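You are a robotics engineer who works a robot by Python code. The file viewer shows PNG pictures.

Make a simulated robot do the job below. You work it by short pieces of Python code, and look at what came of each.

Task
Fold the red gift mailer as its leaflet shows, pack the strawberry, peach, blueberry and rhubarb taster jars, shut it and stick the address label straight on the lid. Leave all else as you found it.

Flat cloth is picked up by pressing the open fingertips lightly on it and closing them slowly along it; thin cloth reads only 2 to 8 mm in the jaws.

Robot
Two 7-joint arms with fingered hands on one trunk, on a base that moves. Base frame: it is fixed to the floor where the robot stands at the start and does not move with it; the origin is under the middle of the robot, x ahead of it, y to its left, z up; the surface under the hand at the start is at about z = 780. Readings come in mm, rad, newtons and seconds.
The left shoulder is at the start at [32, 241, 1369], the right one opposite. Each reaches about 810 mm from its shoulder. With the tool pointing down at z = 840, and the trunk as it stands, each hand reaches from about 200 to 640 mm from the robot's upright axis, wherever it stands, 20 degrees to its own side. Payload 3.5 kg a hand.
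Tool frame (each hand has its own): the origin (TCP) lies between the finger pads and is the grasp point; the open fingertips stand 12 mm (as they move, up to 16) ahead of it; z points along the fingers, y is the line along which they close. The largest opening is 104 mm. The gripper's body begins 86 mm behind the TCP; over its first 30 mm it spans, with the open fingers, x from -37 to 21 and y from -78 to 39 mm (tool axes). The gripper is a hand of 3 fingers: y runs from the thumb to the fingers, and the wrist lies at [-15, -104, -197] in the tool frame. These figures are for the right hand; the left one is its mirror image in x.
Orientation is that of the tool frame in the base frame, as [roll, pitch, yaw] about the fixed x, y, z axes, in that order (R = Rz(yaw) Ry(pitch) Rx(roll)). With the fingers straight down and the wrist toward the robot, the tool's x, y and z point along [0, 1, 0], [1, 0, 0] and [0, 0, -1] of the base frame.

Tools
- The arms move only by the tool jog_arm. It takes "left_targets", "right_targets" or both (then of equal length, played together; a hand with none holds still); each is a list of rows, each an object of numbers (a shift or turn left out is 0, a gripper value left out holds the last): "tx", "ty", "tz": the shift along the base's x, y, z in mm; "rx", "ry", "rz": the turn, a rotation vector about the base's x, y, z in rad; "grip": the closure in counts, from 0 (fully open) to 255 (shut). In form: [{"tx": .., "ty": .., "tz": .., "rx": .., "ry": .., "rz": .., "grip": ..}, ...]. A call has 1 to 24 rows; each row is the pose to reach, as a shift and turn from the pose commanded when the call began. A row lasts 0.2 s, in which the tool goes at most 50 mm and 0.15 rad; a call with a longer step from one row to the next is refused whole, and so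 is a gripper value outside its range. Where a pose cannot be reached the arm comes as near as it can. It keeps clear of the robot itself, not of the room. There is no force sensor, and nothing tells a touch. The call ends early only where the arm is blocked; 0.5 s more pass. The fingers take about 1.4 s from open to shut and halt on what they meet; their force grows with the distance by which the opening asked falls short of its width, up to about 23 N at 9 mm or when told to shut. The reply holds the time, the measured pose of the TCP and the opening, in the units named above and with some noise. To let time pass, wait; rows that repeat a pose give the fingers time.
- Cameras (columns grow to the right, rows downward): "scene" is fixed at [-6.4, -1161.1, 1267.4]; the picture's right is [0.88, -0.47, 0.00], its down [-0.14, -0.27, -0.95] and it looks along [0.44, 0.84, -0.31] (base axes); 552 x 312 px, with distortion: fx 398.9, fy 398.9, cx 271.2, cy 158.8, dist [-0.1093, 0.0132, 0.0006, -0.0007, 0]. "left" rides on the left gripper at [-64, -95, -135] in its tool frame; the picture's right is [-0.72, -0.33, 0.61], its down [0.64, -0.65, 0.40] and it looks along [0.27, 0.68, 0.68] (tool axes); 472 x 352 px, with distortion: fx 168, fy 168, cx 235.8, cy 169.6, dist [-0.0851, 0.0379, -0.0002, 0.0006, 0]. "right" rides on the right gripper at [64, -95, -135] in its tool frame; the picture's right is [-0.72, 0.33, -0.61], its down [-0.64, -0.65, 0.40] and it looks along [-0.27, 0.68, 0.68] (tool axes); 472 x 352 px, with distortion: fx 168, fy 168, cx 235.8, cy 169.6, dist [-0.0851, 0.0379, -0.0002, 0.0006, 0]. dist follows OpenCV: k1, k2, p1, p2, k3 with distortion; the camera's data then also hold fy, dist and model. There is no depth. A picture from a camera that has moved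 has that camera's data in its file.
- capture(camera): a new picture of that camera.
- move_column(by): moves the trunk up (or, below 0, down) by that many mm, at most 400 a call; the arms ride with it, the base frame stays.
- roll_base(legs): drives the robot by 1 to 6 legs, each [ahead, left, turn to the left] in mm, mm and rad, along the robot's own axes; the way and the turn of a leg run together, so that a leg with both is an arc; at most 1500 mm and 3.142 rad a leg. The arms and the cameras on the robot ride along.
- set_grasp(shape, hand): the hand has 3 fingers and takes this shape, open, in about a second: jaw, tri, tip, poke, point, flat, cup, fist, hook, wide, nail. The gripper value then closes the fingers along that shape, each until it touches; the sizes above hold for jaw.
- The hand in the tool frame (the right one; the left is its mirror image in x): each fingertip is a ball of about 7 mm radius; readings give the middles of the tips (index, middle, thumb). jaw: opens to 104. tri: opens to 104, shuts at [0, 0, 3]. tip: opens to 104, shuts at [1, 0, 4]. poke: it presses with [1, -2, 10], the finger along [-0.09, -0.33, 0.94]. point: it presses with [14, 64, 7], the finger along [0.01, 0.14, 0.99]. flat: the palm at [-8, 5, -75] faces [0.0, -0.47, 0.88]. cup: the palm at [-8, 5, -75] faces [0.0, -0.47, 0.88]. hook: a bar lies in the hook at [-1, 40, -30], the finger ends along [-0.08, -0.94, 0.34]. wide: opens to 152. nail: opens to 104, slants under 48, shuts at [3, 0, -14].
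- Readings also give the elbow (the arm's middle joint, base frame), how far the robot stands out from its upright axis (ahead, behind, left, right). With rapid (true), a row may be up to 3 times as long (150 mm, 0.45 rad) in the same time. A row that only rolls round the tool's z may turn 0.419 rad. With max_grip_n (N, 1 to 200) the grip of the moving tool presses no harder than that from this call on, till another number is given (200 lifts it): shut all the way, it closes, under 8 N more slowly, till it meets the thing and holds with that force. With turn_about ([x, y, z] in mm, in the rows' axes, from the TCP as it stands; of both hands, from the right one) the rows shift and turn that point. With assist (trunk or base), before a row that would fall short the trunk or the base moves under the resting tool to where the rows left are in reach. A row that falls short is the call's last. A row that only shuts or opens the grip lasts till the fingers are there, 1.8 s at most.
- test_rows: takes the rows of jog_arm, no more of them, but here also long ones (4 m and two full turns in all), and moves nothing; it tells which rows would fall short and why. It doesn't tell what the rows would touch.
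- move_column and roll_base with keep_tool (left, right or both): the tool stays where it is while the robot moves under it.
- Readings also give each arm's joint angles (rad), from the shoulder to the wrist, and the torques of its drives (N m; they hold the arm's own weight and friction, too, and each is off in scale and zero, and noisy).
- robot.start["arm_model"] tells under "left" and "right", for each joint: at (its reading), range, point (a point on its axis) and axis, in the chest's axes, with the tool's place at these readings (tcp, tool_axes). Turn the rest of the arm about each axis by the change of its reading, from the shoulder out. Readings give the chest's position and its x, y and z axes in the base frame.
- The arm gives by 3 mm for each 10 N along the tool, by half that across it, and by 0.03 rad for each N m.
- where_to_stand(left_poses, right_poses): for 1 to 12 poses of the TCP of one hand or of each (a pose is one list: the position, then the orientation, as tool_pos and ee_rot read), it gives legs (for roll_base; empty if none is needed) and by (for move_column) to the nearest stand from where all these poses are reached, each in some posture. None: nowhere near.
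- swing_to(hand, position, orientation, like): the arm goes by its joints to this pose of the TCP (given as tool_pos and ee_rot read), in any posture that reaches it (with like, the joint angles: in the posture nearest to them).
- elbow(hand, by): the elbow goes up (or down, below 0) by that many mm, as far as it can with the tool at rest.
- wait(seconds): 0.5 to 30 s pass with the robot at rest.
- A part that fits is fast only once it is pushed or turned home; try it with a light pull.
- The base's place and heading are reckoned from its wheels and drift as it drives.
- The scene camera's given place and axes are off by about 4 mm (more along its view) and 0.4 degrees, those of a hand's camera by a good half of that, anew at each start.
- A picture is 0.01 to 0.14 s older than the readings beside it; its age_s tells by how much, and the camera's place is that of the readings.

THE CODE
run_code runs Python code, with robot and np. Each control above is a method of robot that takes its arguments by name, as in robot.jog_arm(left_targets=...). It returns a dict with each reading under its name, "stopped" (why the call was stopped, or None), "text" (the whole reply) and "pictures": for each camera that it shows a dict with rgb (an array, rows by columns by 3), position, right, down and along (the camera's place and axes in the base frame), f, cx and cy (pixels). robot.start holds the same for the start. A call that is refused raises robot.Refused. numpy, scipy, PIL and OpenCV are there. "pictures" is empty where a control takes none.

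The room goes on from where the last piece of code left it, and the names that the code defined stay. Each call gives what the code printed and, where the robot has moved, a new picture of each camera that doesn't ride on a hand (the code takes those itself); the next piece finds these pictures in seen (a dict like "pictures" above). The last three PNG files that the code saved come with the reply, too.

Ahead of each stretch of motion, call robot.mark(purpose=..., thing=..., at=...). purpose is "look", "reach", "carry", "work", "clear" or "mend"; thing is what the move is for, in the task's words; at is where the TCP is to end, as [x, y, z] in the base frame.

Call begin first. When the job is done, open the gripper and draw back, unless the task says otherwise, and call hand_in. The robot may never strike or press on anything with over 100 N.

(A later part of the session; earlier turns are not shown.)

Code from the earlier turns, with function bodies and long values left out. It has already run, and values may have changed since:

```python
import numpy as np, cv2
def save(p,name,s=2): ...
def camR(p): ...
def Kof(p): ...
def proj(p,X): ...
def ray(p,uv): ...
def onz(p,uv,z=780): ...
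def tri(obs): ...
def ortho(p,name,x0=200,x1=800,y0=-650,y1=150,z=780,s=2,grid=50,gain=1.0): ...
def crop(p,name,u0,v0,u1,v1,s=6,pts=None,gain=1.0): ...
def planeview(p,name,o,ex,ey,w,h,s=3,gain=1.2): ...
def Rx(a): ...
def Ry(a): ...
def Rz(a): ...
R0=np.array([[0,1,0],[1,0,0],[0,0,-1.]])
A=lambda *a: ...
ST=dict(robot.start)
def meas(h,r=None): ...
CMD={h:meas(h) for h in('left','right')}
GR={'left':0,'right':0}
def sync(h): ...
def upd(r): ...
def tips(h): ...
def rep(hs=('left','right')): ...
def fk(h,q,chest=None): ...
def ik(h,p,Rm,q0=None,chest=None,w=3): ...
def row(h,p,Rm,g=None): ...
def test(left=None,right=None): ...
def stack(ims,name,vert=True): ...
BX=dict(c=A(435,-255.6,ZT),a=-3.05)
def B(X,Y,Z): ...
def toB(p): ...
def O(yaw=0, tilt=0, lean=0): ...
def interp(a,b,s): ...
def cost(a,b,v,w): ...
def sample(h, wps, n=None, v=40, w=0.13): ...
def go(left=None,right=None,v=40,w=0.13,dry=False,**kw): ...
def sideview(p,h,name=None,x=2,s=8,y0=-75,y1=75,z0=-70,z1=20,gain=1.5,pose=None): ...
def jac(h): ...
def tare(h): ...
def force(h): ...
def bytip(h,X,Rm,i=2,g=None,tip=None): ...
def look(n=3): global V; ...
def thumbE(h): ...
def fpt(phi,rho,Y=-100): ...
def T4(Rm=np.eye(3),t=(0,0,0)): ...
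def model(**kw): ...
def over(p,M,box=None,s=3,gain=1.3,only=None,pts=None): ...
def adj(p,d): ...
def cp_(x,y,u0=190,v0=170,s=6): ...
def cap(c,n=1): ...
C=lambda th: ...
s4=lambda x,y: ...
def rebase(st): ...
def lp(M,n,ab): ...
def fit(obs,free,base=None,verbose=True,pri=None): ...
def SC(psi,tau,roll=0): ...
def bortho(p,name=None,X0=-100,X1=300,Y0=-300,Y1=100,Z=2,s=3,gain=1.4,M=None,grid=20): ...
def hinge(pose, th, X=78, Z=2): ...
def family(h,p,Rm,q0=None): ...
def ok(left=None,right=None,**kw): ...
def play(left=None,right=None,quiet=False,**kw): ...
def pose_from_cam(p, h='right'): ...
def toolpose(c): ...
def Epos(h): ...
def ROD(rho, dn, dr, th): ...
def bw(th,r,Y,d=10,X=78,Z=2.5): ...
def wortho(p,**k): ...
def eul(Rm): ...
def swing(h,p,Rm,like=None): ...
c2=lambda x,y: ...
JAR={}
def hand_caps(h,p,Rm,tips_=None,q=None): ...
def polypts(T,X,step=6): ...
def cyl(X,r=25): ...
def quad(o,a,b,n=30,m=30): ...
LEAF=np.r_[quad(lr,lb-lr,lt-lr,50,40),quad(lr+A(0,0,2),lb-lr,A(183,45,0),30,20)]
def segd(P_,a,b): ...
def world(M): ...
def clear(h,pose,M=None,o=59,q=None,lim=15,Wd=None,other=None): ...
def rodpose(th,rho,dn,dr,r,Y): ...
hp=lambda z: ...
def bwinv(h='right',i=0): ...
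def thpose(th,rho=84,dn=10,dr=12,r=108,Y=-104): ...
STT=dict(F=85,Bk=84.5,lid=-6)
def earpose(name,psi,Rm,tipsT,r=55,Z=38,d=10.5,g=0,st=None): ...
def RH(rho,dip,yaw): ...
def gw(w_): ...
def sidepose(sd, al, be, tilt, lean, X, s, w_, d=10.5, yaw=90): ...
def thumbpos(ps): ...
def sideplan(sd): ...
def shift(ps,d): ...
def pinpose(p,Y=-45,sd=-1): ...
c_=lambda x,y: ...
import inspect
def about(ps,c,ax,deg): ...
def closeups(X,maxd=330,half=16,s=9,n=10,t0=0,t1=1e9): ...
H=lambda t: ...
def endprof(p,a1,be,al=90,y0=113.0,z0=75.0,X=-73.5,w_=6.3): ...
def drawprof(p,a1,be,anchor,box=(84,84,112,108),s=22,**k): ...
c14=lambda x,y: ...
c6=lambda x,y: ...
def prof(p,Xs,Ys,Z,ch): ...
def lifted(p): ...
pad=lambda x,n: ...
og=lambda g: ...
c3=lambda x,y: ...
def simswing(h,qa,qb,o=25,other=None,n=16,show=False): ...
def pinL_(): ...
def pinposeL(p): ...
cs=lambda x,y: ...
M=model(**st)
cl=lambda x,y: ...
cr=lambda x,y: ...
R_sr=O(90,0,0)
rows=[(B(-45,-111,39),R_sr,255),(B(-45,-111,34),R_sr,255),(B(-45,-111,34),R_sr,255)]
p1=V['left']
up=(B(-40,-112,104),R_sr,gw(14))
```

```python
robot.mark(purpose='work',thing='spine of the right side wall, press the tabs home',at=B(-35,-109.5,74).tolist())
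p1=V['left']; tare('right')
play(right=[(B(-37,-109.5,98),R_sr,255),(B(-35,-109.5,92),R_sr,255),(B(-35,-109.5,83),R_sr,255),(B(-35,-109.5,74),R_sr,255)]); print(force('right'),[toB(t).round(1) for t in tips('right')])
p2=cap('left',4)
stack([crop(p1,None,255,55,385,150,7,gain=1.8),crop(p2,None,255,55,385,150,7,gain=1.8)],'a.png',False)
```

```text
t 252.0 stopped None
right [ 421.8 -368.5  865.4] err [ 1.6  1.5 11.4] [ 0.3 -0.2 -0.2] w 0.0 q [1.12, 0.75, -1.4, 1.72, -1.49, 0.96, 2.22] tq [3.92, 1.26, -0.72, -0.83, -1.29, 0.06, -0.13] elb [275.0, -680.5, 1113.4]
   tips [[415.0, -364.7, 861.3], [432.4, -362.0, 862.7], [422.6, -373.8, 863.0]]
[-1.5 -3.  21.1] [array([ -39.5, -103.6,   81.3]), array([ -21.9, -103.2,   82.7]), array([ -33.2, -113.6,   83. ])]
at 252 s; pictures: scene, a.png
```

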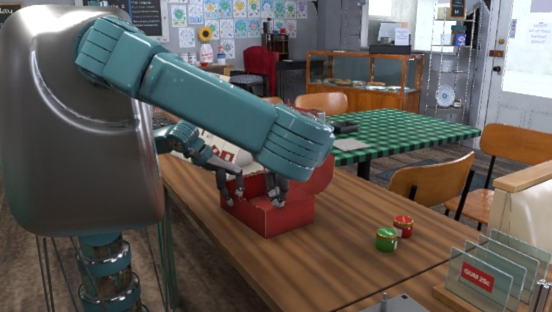

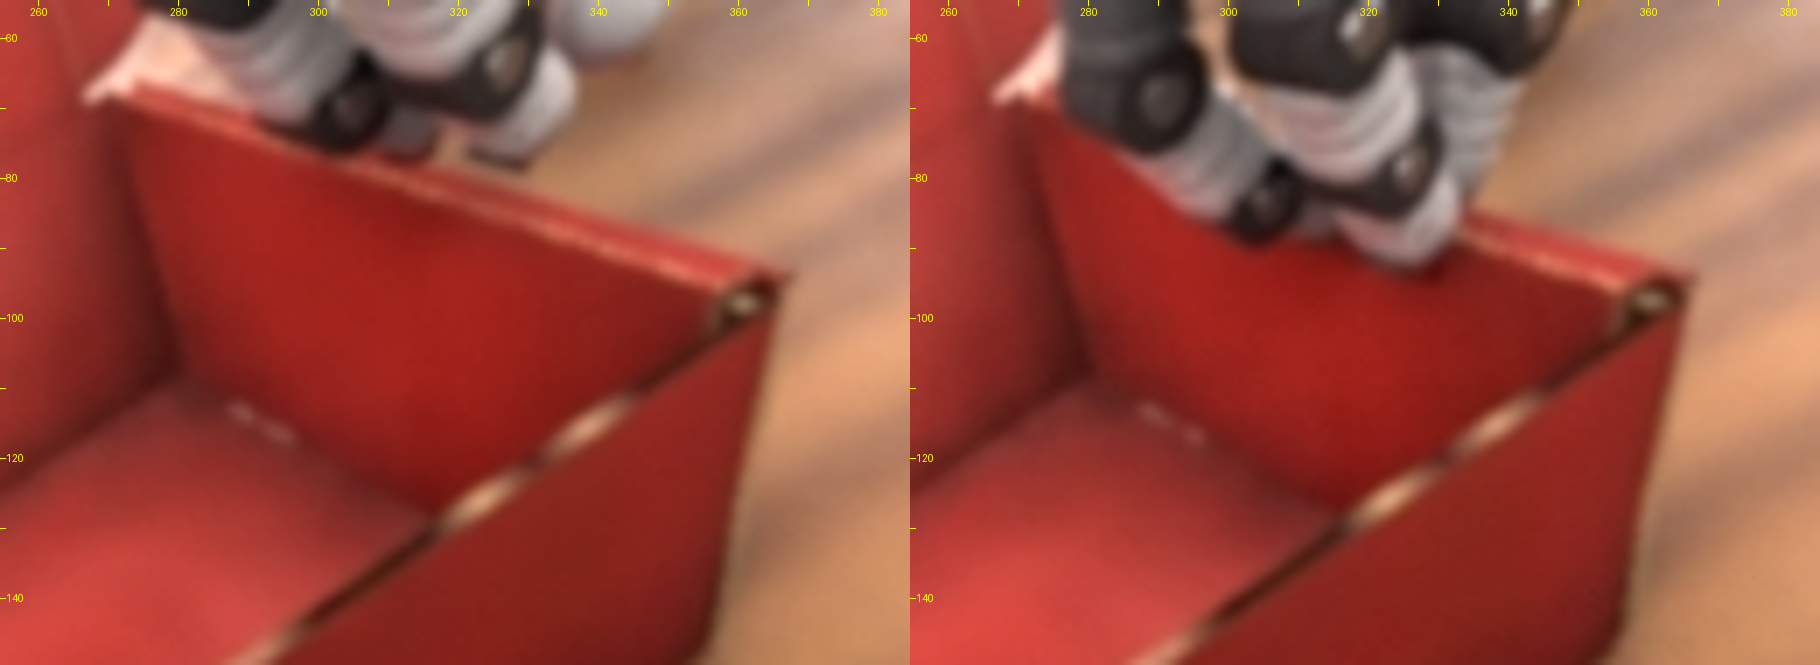

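```python
a=H(224.9)['left']; b=cap('scene',6); c=H(235.9)['left']
stack([crop(a,None,280,80,345,120,10,gain=1.2),crop(b,None,368,208,422,258,10,gain=1.1),crop(c,None,295,10,370,60,9,gain=1.2)],'a.png',False)
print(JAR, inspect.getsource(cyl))
```

```text
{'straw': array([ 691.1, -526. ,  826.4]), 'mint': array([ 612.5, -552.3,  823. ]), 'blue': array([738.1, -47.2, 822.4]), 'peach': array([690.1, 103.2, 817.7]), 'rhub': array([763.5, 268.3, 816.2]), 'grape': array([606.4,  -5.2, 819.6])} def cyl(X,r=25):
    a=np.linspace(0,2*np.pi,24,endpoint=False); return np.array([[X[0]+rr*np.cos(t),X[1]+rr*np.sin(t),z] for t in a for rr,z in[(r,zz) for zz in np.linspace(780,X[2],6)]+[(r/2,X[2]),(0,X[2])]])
at 252 s; pictures: a.png
```

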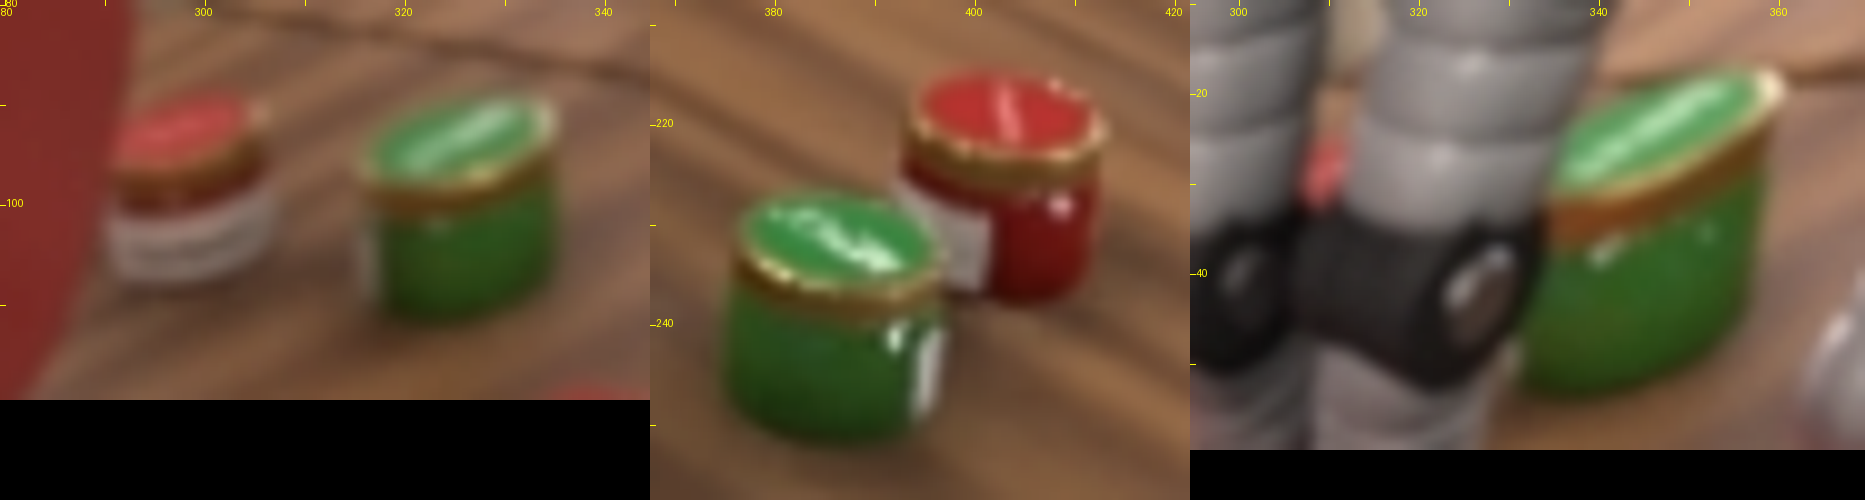

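```python
print(tri([(a,A(280+182/10-.5,80+132/10-.5)),(b,A(368+(1008-650)/10-.5,208+112/10-.5))]))
print(tri([(a,A(280+458/10-.5,80+143/10-.5)),(b,A(368+(840-650)/10-.5,208+240/10-.5)),(c,A(295+(1655-1190)/9-.5,10+135/9-.5))]))
def W(yaw,tilt=0,lean=0): return Rz(yaw)@Ry(-tilt)@Rx(lean)@R0
q0=np.array(ST['right_joint angles'])
for yw,tl,ln in [(60,0,0),(60,8,-12),(50,12,-12),(45,15,-15)]:
    for dx in (0,60):
        ch=(np.array(ST['chest position'])+A(dx,0,0),np.array(ST['chest axes']).T)
        q,e,_=ik('right',A(691,-526,803),W(yw,tl,ln),q0=q0,chest=ch); print(yw,tl,ln,dx,q.round(2),round(e,1))
print(LEAF.min(0),LEAF.max(0),len(LEAF))
import linecache
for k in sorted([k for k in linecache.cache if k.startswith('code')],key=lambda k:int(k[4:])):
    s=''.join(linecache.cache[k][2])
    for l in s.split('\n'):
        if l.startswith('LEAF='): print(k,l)
```

```text
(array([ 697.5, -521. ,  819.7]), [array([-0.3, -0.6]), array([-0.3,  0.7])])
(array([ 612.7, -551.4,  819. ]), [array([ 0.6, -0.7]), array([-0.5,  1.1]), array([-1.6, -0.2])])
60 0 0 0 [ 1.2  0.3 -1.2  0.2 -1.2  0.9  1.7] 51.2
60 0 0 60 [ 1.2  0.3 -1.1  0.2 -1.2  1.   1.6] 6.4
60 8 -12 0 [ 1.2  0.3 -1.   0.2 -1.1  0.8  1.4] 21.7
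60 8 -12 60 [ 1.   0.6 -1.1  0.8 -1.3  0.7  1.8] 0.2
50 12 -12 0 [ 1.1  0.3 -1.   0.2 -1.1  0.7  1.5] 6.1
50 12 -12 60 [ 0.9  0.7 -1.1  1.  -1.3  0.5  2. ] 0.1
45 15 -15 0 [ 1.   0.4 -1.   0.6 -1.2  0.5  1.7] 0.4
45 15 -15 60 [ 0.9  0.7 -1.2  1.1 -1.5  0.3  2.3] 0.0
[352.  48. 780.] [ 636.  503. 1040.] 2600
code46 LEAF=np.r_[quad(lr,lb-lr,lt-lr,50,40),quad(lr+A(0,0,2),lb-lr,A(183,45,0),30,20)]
at 252 s; pictures: none, as the robot has not moved
```

```python
JAR['straw']=A(696,-522,820); JAR['mint']=A(612.7,-551.4,819)
STT.update(SR=90,IR=180,FR=90,BR=90,F=87)
M0=model(**STT); Wd=world(M0)
Rs=W(62,6,-14)
preS=(A(696,-522,803)+A(-12,-4,85),Rs,gw(78))
cl_=CMD['left']; cr_=CMD['right']
wr=[(B(-37,-111,105),R_sr,255),(B(10,-200,118),W(80,3,-7),gw(40)),(preS[0]-A(70,0,0),Rs,gw(78))]
wl=[(cl_[0]+A(0,0,6),cl_[1],gw(24)),(cl_[0]+A(-2,0,62),cl_[1],gw(24)),(A(335,-170,935),W(-10,0,-15),gw(40))]
print(ok(left=wl,right=wr))
q=np.array(ST['right_joint angles'])
for x in sample('right',wr):
    q=ik('right',x[0],x[1],q0=q)[0]; print(x[0].round(),q.round(1),clear('right',x,None,o=og(x[2]),q=q,lim=25,Wd=Wd))
```

```text
left hand would fall short: row 8 (row 8: joint 4 at its end (1 is at the shoulder); short by 18.0 mm and 0.052 rad; the last pose is in reach with the trunk moved by 50.0 mm; with assist the robot looks for a place from which the rows are in reach)
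left fingertips at the last pose, as now bent (base frame): [[339.0, -177.0, 932.0], [342.0, -161.0, 929.0], [328.0, -169.0, 932.0]]
right fingertips at the last pose, as now bent (base frame): [[613.0, -519.0, 883.0], [627.0, -527.0, 888.0], [612.0, -531.0, 884.0]]
False
[ 421. -376.  886.] [ 1.1  0.8 -1.4  1.8 -1.5  1.   2.3] {'idxtip/PR': 18, 'idxtip/IR': 18, 'midtip/PR': 18, 'midtip/IR': 18, 'idxtip/SR': 19, 'midtip/SR': 19, 'thumbtip/SR': 20, 'thumbtip/PR': 20, 'thumbtip/IR': 22, 'idxtip/FR': 22, 'midtip/FR': 23, 'thumbtip/FR': 24}
[ 442. -405.  890.] [ 1.1  0.9 -1.4  1.8 -1.5  0.9  2.3] {}
[ 462. -433.  895.] [ 1.1  0.9 -1.3  1.8 -1.5  0.9  2.3] {}
[ 486. -459.  897.] [ 1.1  1.  -1.3  1.7 -1.5  0.8  2.3] {}
[ 518. -476.  895.] [ 1.1  1.  -1.3  1.6 -1.5  0.8  2.2] {'midprox/DR': 12, 'mid/DR': 13, 'midtip/DR': 18}
[ 550. -492.  893.] [ 1.1  0.9 -1.3  1.5 -1.5  0.7  2.2] {}
[ 582. -509.  890.] [ 1.1  0.9 -1.3  1.4 -1.4  0.7  2.2] {}
[ 614. -526.  888.] [ 1.1  0.8 -1.2  1.2 -1.4  0.7  2.1] {}
at 252 s; pictures: scene
```

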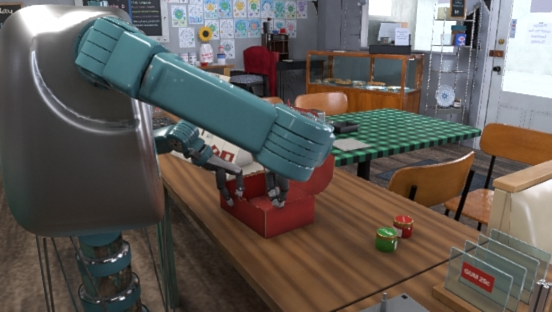

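```python
wr=[(B(-37,-111,105),R_sr,255),(A(470,-480,900),W(80,3,-7),gw(45)),(A(545,-520,895),W(70,5,-11),gw(70)),(preS[0]-A(70,0,0),Rs,gw(78))]
wl=[(cl_[0]+A(0,0,6),cl_[1],gw(24)),(cl_[0]+A(0,2,62),cl_[1],gw(24)),(A(365,-135,920),W(-15,0,-12),gw(40))]
assert ok(left=wl,right=wr)
robot.mark(purpose='reach',thing='strawberry taster jar',at=[696,-522,803])
play(left=[wl[0]],right=[(B(-35,-109.5,90),R_sr,255)],quiet=True,max_grip_n=200)
go(left=wl[1:],right=wr,quiet=True)
r=robot.roll_base(legs=[[70,0,0]]); upd(r); sync('left'); sync('right'); print(r['stopped'],ST['robot x, y, heading']); rep()
look()
stack([over(V['right'],None,None,2,pts=[JAR['straw'],JAR['mint']]),over(V['scene'],model(**STT),(150,50,430,290),3)],'a.png',False)
save(V['left'],'c1.png',3)
```

```text
None [76.9, -256.5, -0.003]
t 256.6 stopped None
left [ 434.7 -135.   921.5] err [0. 0. 0.] [0. 0. 0.] w 39.5 q [0.36, 0.75, -0.71, 2.46, 0.44, -1.41, 0.89] tq [5.65, 3.44, 3.5, 3.4, -0.32, 0.6, -0.01] elb [219.4, 176.4, 1016.3]
   tips [[459.8, -149.0, 918.9], [463.9, -132.3, 914.7], [407.4, -127.9, 917.9]]
right [ 686.2 -529.   887.6] err [0. 0. 0.] [0. 0. 0.] w 80.0 q [1.12, 0.81, -1.22, 1.24, -1.44, 0.71, 2.12] tq [12.39, 3.06, 5.63, 1.58, 0.39, -0.6, 0.1] elb [336.4, -698.9, 1129.1]
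   tips [[703.6, -486.1, 887.6], [716.9, -493.8, 891.0], [666.5, -571.6, 879.7]]
at 257 s; pictures: scene, a.png, c1.png
```

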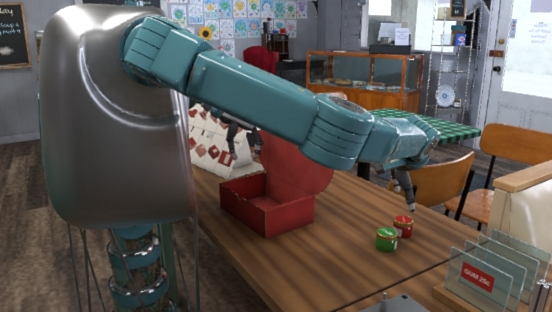

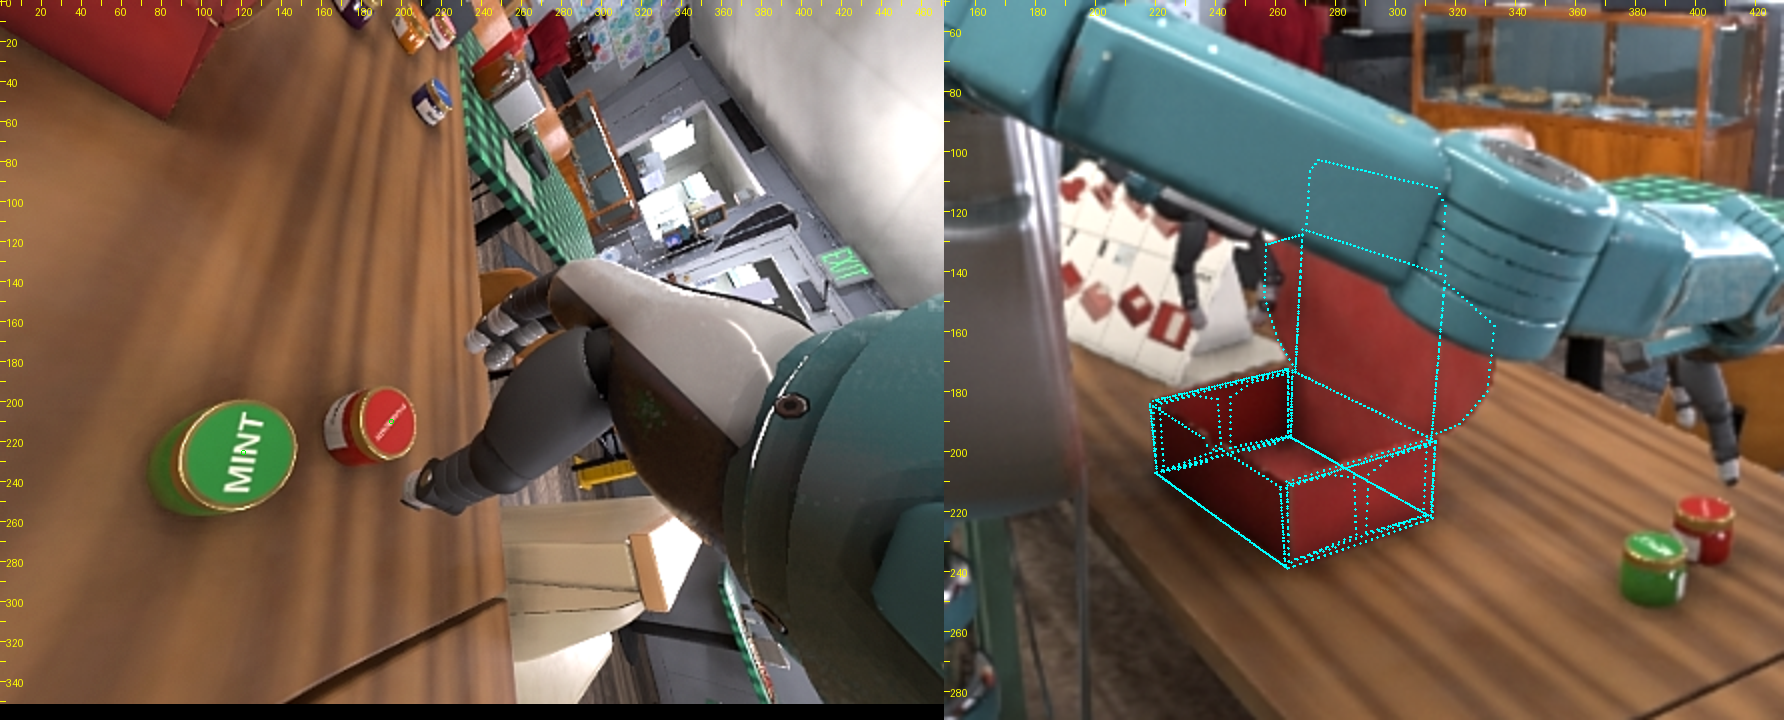

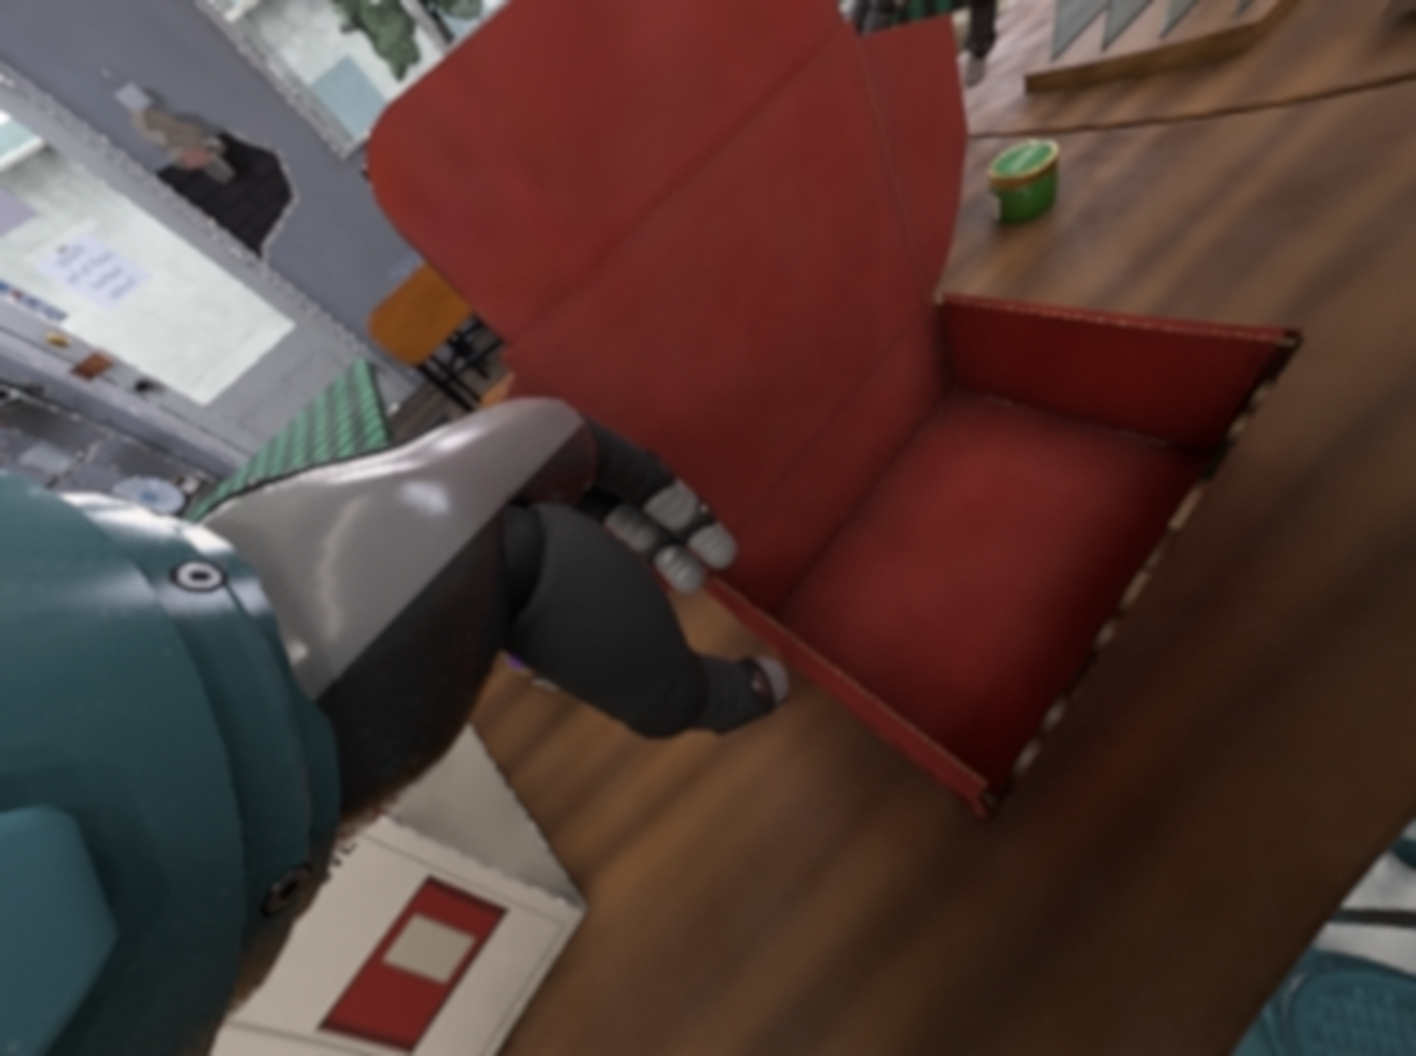

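```python
def circ(c,r,n=40): return [A(c[0]+r*np.cos(t),c[1]+r*np.sin(t),c[2]) for t in np.linspace(0,2*np.pi,n,endpoint=False)]
R_=V['right']
planeview_=None
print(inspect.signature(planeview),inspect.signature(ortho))
crop(R_,'c1.png',65,180,220,270,12,gain=1.1,pts=circ(JAR['straw'],24)+circ(JAR['mint'],24)+circ(A(*JAR['straw'][:2],779),24)+circ(A(*JAR['mint'][:2],779),24))
crop(R_,'c2.png',165,0,240,70,12,gain=1.1,pts=[JAR[k] for k in JAR])
```

```text
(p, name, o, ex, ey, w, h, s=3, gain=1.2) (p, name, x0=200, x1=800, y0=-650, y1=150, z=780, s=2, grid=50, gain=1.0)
at 257 s; pictures: c1.png, c2.png
```

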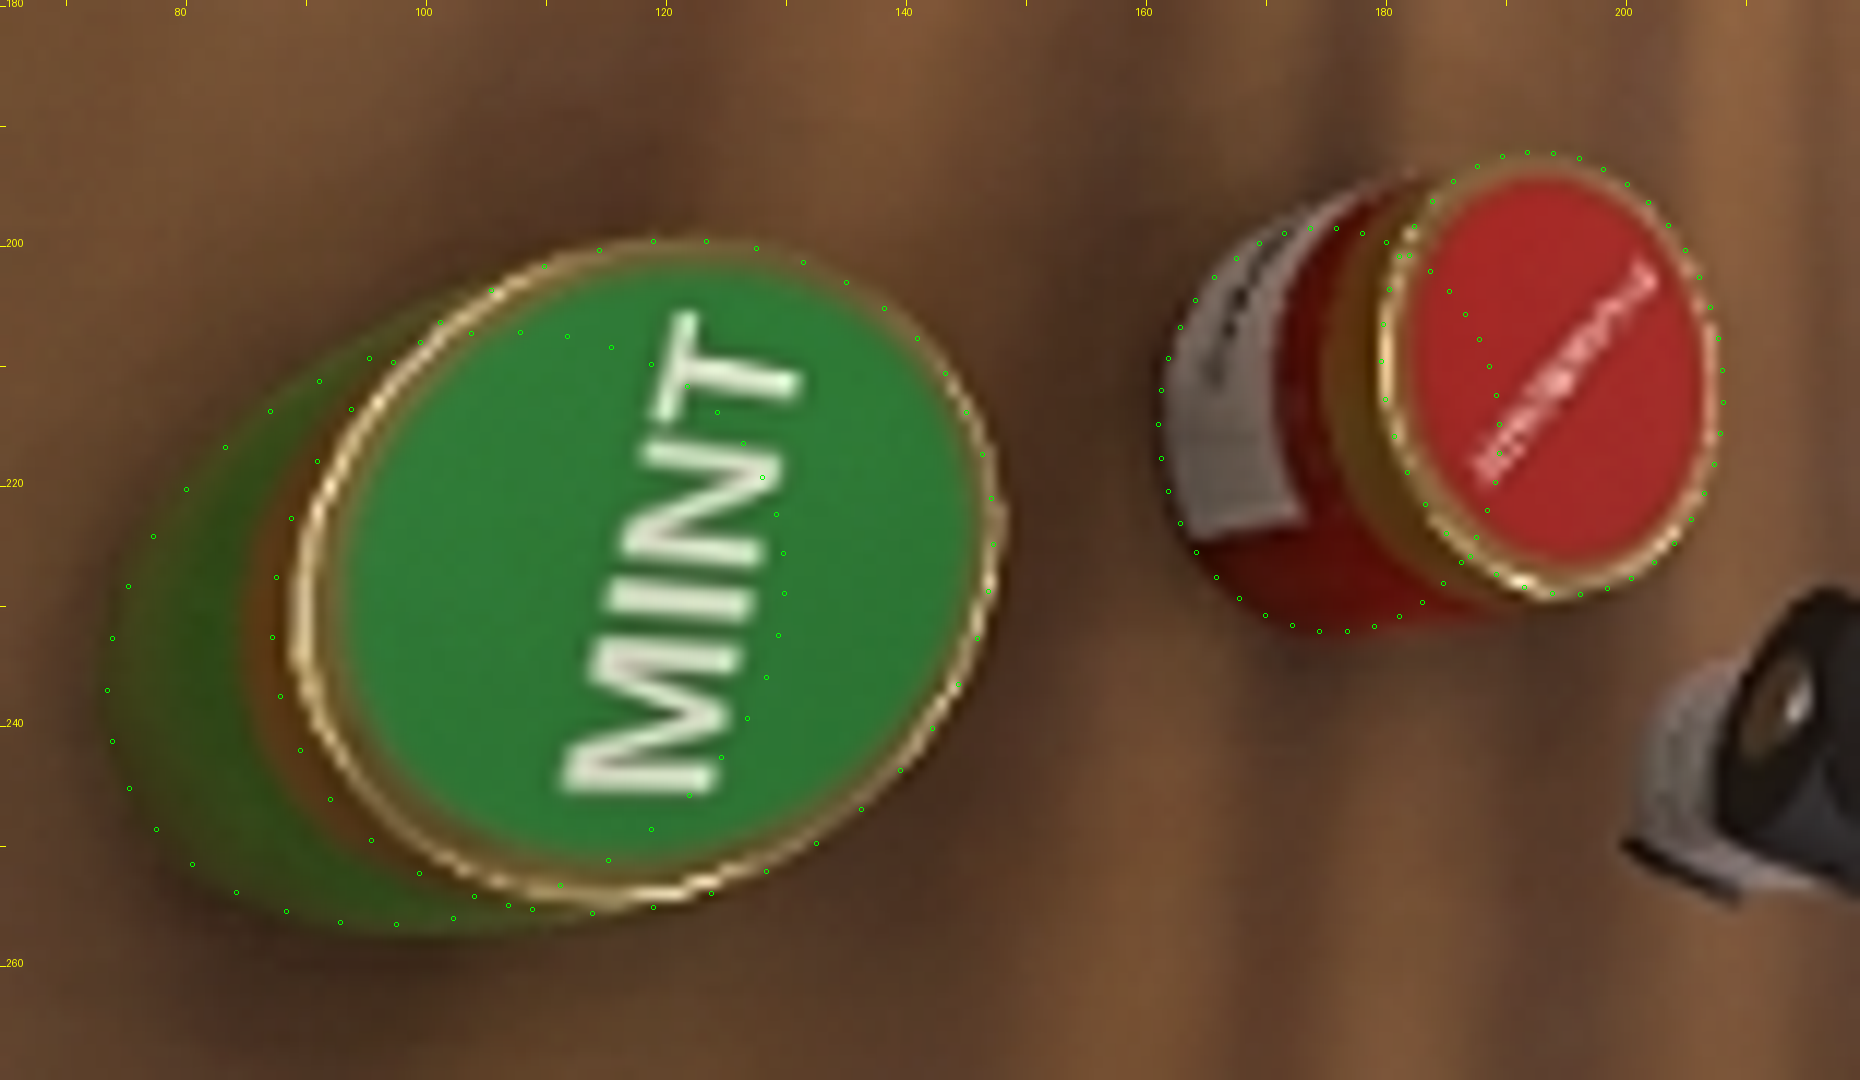

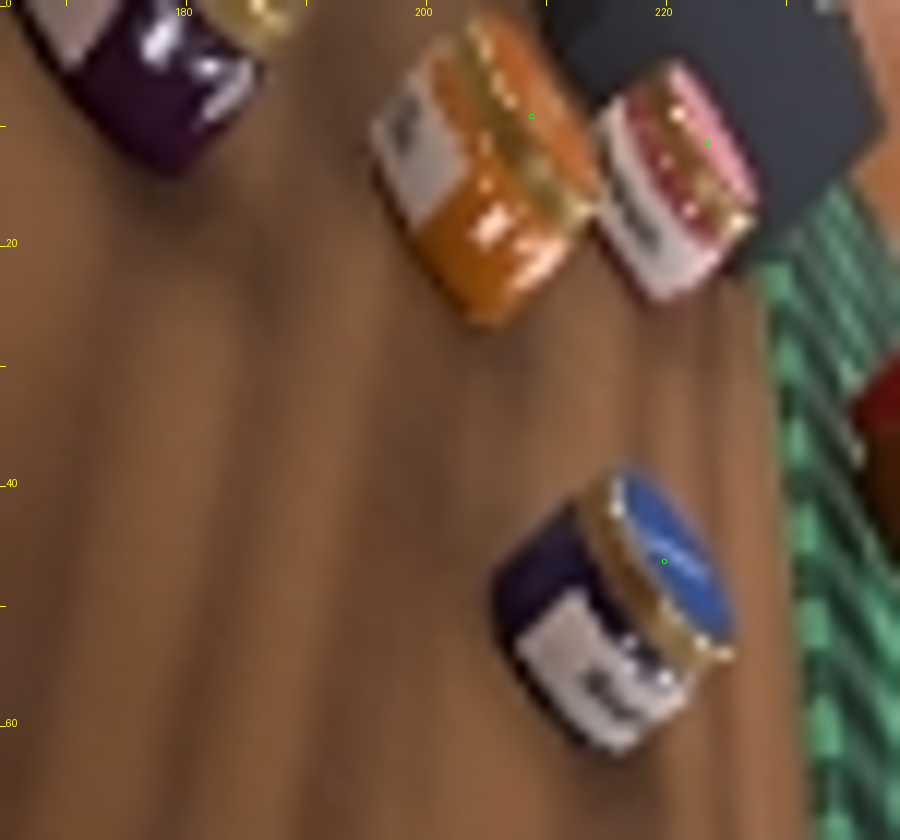

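```python
def gpose(h,c,Rm,g): # c: point on the jar's axis that lies between the tips
    s=1 if h=='right' else -1
    return (np.array(c,float)-Rm@A(-1.5*s,0,3),Rm,g)
gS=gpose('right',A(696,-522,799),Rs,GR['right'])
Wn={k:v for k,v in Wd.items() if k!='straw'}
print(clear('right',gS,None,o=47,lim=25,Wd=Wn))
SPOT={'straw':(24,-40),'peach':(24,40),'blue':(-31,-40),'rhub':(-31,40)}
for yw in(62,80):
    Rp=W(yw+0,6,-14); pp=gpose('right',B(*SPOT['straw'],23),Rp,255); print(yw,clear('right',pp,None,o=38,lim=20,Wd=Wn))
assert ok(right=[gS])
robot.mark(purpose='reach',thing='strawberry taster jar',at=gS[0].tolist())
rows=sample('right',[(gS[0]+A(-2,0,42),Rs,GR['right']),gS],v=25)
play(right=rows+[(gS[0],Rs,255)]); 
look(2); crop(V['right'],'c1.png',150,130,330,280,6,gain=1.2)
```

```text
{'thumbtip/table': 8, 'idxtip/table': 16, 'thumb/mint': 18, 'thumbbase/mint': 19, 'midtip/table': 19, 'thumbtip/mint': 23, 'thumb/table': 23}
62 {'thumbtip/base': 9, 'thumbtip/table': 13, 'mid/Bk': 14, 'idxtip/base': 15, 'midtip/Bk': 15, 'midprox/Bk': 18, 'midprox/lid': 18, 'idxtip/table': 19, 'midtip/base': 19, 'mid/lid': 20}
80 {'thumbtip/base': 9, 'thumbbase/PR': 12, 'thumbbase/IR': 12, 'thumbtip/table': 13, 'idxtip/base': 15, 'thumbbase/FR': 18, 'thumbbase/BR': 19, 'thumbbase/SR': 19, 'idxtip/table': 19, 'midtip/base': 19, 'thumb/PR': 20, 'thumb/IR': 20}
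t 260.4 stopped None
right [ 693.2 -519.1  800.2] err [-0.7  2.1 -1.3] [0.1 0.1 0.2] w 37.7 q [1.0, 0.63, -1.16, 0.92, -1.33, 0.65, 1.83] tq [12.47, 3.13, 4.34, 2.29, 0.54, -0.35, 0.14] elb [350.7, -653.5, 1088.5]
   tips [[699.3, -496.7, 797.0], [714.2, -504.9, 801.1], [677.5, -550.1, 792.9]]
at 260 s; pictures: scene, c1.png
```

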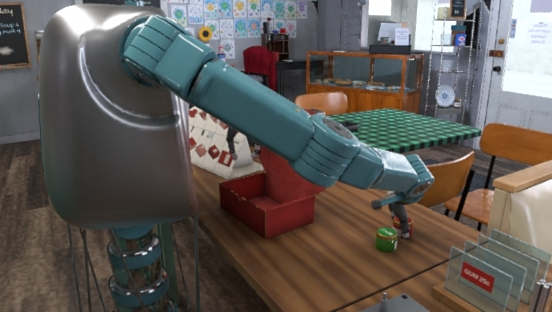

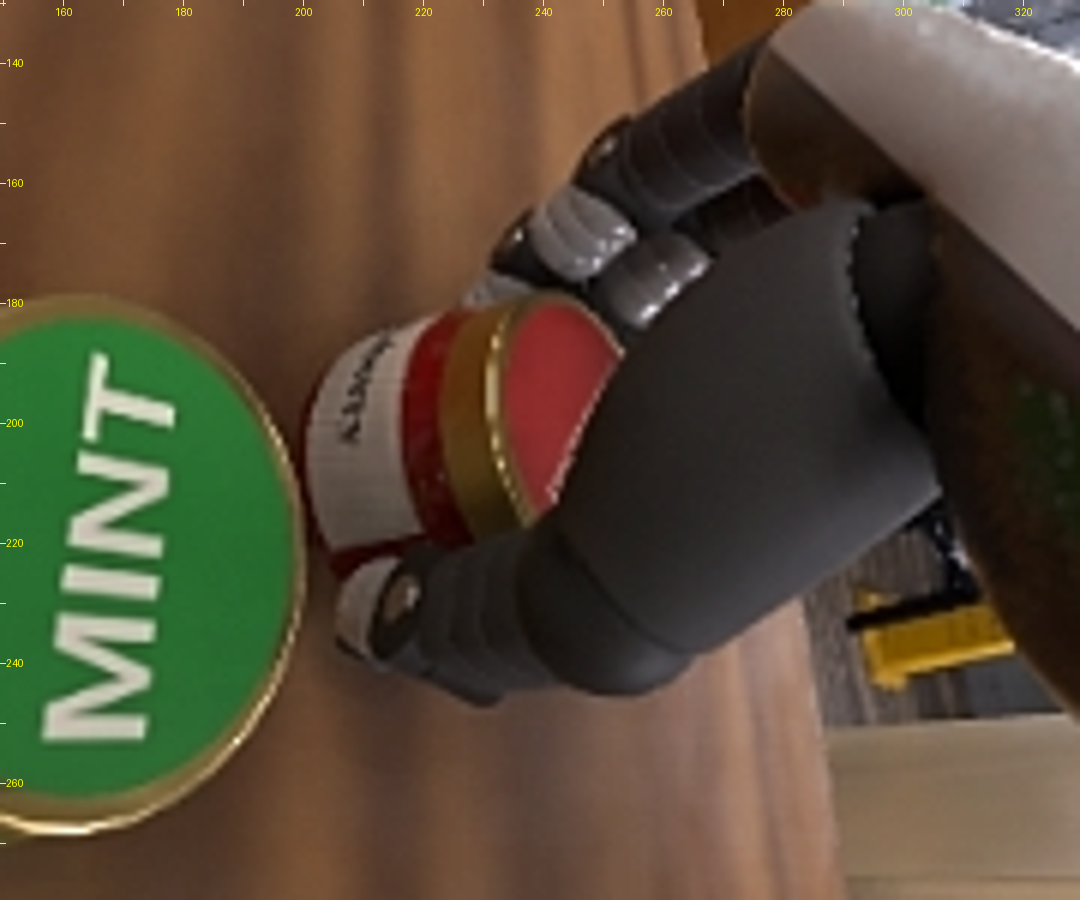

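```python
Rp=W(70,6,-14)
def carry_rows(h,wps,**k): return sample(h,wps,**k)
hov=gpose('right',B(*SPOT['straw'],23+88),Rp,255)
wr=[(gS[0]+A(0,0,70),Rs,255),(A(640,-535,895),Rs,255),(A(530,-525,900),W(66,6,-14),255),(A(465,-470,900),Rp,255),(A(452,-370,898),Rp,255),hov]
q=np.array(ST['right_joint angles']); del Wd['straw']
for x in sample('right',wr):
    q=ik('right',x[0],x[1],q0=q)[0]; c=clear('right',x,None,o=30,q=q,lim=22,Wd=Wd,other=hand_caps('left',*meas('left'),27))
    if c: print(x[0].round(),q.round(1),c)
if ok(right=wr):
    robot.mark(purpose='carry',thing='strawberry taster jar',at=gpose('right',B(*SPOT['straw'],23),Rp,255)[0].tolist())
    go(right=wr,v=42)
    look(2); stack([over(V['right'],model(**STT),None,2),over(V['scene'],model(**STT),(180,100,430,290),3)],'a.png',False)
```

```text
t 263.6 stopped None
right [ 467.1 -289.4  891.7] err [-0.4  3.5 -1.8] [-0.3  0.2 -0.2] w 36.2 q [0.44, 0.46, -0.81, 2.18, -2.6, 1.23, 2.89] tq [7.27, -0.01, 3.22, 5.33, 0.03, -0.96, 0.14] elb [244.1, -614.1, 979.9]
   tips [[469.0, -266.3, 889.2], [486.0, -272.6, 892.4], [454.8, -321.9, 885.0]]
at 264 s; pictures: scene, a.png
```

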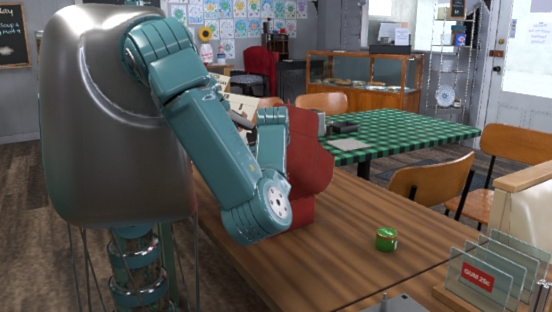

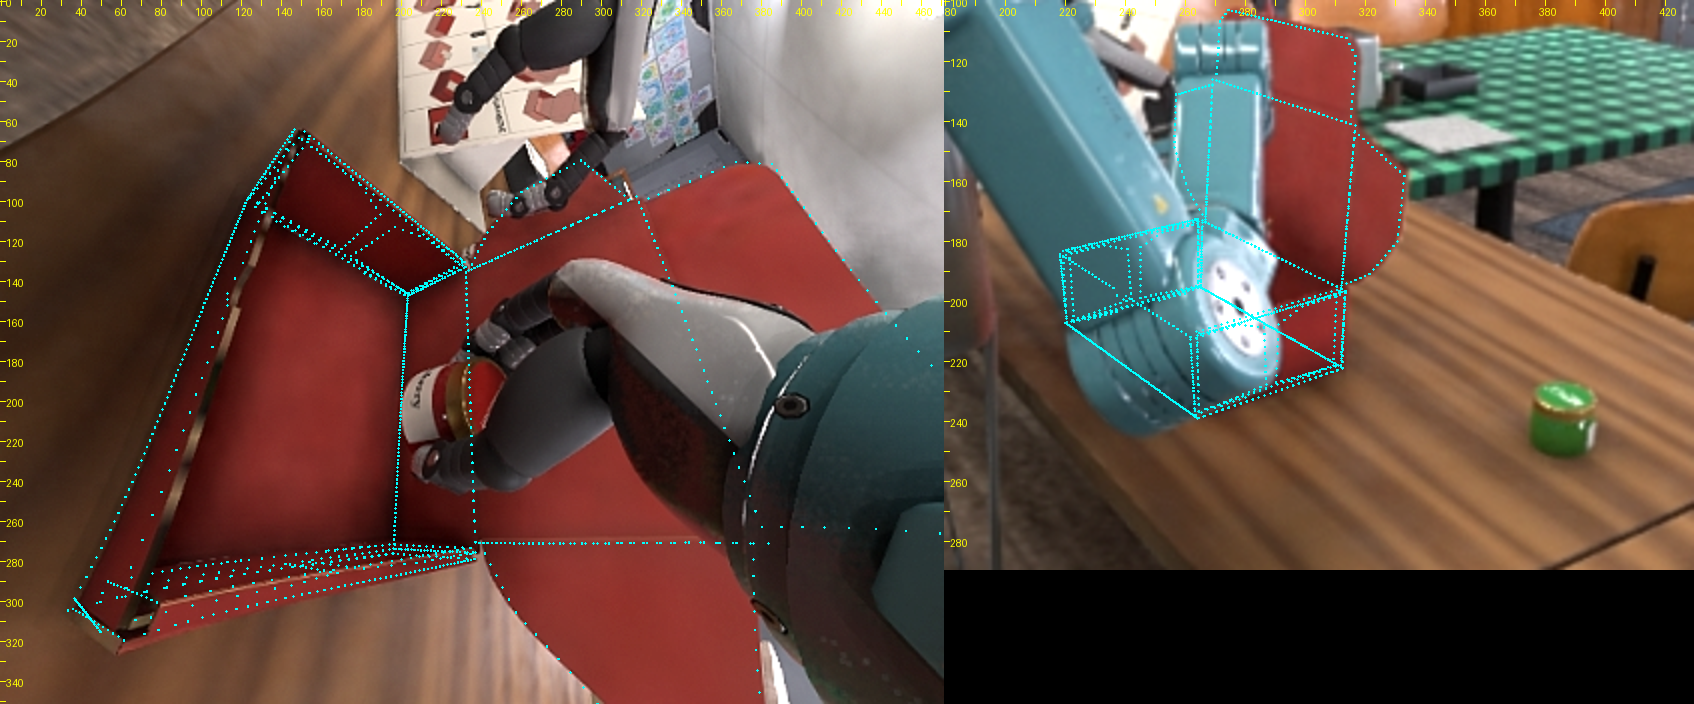

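```python
import inspect
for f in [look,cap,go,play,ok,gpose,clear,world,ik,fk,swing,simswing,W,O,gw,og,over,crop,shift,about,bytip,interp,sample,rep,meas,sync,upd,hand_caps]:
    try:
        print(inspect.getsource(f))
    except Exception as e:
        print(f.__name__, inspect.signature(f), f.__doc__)
print(JAR, SPOT, BX, STT)
print(CMD, GR)
```

```text
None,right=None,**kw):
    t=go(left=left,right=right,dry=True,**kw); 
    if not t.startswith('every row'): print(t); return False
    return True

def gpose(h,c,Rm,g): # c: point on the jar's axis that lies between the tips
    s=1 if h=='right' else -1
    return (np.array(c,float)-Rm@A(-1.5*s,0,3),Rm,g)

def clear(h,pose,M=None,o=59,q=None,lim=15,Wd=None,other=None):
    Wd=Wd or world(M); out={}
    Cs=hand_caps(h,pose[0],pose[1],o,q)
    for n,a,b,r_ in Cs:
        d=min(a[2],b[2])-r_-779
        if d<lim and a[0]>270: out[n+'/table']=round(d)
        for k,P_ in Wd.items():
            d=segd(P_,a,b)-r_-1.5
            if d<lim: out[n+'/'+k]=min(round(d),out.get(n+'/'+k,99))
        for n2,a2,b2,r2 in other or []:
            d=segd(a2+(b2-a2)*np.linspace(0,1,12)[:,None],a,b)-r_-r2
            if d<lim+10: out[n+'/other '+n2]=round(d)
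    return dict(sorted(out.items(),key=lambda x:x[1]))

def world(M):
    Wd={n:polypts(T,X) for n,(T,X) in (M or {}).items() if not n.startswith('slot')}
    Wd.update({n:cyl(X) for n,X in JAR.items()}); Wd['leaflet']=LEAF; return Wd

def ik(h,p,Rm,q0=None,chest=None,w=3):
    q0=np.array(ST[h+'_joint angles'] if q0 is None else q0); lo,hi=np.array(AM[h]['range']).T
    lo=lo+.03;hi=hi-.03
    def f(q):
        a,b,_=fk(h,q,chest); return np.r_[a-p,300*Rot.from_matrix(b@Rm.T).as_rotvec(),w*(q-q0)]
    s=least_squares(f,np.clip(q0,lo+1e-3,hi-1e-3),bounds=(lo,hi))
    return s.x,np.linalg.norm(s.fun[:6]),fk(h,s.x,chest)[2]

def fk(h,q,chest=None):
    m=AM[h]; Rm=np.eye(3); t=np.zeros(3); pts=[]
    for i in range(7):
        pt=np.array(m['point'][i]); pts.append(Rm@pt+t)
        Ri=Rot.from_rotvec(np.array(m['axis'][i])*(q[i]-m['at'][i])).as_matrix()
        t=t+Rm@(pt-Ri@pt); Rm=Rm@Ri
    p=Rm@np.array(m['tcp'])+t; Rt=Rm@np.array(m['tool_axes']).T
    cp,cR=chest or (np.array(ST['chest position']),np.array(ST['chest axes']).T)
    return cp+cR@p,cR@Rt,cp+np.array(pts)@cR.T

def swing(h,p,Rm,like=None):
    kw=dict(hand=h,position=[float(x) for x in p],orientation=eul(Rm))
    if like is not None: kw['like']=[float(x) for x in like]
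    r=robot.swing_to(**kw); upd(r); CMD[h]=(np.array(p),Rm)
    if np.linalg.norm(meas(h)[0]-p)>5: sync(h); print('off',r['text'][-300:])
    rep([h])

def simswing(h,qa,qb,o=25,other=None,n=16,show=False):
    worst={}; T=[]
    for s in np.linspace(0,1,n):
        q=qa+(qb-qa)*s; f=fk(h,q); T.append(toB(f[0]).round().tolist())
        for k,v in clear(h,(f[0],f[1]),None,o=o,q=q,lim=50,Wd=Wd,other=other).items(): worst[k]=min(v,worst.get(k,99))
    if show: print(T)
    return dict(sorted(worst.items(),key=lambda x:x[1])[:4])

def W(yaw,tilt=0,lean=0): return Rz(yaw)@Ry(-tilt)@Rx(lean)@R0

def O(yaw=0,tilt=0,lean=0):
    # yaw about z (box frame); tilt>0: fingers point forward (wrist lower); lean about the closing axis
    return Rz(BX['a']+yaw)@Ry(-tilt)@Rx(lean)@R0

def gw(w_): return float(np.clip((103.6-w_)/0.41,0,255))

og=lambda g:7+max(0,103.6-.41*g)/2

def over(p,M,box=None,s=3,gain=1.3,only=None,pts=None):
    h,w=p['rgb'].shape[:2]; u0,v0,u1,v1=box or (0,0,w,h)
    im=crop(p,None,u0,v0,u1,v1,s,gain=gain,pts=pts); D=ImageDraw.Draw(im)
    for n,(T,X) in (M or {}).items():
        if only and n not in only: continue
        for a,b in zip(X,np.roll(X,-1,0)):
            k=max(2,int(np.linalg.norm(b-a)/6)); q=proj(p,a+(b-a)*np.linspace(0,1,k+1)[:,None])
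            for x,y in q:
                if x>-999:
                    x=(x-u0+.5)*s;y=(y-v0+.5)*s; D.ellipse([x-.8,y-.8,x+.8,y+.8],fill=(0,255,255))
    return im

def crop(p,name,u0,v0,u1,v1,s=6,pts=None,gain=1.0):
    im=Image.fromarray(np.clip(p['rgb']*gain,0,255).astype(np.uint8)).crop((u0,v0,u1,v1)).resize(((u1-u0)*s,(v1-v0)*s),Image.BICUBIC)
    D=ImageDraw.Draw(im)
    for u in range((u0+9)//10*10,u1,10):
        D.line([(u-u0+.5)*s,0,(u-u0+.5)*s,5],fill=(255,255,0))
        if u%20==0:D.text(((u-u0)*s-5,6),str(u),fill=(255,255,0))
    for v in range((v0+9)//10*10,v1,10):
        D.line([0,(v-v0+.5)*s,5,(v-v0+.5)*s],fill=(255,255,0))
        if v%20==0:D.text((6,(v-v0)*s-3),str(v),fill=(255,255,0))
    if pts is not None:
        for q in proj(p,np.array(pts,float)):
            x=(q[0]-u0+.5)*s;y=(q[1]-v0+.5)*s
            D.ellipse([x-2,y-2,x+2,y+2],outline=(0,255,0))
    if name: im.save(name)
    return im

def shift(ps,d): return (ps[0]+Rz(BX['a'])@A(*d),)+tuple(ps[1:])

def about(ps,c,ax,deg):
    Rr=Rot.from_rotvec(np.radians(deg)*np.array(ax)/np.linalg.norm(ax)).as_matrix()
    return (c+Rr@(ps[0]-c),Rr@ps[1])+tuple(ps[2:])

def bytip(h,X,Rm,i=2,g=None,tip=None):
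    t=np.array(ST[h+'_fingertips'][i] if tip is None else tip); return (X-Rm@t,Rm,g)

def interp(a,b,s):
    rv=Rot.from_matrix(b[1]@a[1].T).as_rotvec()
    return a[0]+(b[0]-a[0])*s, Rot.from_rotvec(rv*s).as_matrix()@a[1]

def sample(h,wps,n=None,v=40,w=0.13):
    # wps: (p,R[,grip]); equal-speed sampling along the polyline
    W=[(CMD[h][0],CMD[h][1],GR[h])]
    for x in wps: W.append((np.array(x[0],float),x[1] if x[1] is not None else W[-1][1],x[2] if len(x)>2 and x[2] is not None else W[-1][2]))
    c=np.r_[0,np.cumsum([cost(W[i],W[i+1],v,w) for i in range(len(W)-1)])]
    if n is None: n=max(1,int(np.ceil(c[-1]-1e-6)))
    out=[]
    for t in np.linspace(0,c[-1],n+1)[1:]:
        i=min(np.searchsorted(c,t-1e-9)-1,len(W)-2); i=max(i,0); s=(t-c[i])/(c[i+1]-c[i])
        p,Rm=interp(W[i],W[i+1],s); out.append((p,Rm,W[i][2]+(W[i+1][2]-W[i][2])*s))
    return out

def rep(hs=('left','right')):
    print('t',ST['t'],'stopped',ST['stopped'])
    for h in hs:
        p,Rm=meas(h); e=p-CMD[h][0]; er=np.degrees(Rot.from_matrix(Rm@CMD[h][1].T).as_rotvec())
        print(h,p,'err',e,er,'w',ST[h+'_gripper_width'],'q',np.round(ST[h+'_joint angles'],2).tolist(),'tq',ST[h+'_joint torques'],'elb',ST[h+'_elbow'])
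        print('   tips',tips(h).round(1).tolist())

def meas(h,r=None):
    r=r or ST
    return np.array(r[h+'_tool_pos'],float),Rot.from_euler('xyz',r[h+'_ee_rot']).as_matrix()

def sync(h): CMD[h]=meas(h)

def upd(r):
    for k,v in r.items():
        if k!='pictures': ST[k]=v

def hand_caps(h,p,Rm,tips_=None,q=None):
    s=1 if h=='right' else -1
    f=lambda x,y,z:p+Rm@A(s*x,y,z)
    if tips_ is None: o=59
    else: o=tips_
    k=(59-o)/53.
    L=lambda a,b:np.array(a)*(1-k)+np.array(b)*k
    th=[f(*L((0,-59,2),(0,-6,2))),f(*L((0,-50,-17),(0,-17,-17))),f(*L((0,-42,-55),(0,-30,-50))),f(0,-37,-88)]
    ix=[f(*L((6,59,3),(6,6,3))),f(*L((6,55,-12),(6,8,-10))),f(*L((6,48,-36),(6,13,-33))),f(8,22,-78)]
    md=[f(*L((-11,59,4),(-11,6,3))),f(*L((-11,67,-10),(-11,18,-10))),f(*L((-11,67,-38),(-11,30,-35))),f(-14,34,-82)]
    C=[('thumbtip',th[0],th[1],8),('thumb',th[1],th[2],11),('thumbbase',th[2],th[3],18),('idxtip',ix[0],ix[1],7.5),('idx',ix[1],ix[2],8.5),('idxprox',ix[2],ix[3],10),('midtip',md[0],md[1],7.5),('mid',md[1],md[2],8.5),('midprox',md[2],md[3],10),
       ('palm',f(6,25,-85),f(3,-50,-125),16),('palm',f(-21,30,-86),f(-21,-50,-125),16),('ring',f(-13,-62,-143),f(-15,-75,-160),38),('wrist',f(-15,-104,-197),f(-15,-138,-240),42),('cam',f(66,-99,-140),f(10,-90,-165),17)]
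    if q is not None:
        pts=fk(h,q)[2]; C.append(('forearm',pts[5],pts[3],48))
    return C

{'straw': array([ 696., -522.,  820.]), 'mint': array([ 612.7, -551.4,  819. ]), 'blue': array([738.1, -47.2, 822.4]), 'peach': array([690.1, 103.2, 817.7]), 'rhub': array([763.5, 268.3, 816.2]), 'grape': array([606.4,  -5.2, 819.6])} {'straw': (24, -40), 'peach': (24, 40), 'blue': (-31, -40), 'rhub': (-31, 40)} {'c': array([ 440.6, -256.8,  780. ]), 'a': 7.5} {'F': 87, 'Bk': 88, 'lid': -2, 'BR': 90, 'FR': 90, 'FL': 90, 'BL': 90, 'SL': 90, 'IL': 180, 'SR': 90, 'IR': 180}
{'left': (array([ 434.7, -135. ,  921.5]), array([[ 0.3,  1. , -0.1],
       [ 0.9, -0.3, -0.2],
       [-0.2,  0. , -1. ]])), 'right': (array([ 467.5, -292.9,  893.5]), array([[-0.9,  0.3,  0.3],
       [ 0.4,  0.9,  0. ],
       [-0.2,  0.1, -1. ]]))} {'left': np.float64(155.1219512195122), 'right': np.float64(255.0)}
at 264 s; pictures: none, as the robot has not moved
```

```python
look('c0')
print(V.keys())
M=model(**STT)
stack([over(V['right'],M,s=2),over(V['left'],M,s=2)],'a.png',False)
crop(V['scene'],'b.png',0,0,552,312,3)
```

```text
Traceback (most recent call last):
  File "code175", line 1, in <module>
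    look('c0')
    ~~~~^^^^^^
  File "code15", line 13, in look
    V={c:cap(c,n) for c in ['scene','left','right']}; HIST.append((ST['t'],V)); return V
         ~~~^^^^^
  File "code20", line 12, in cap
    p=_cap(c,n); return adj(p,DS) if c=='scene' else p
  File "code2", line 32, in cap
    ps=[robot.capture(camera=c)['pictures'][c] for i in range(n)]
                                                        ~~~~~^^^
TypeError: 'str' object cannot be interpreted as an integer
at 264 s; pictures: none, as the robot has not moved
```

```python
look(3)
M=model(**STT)
stack([over(V['right'],M,s=2),over(V['left'],M,s=2)],'a.png',False)
crop(V['scene'],'b.png',0,0,552,312,3)
```

```text
at 264 s; pictures: a.png, b.png
```

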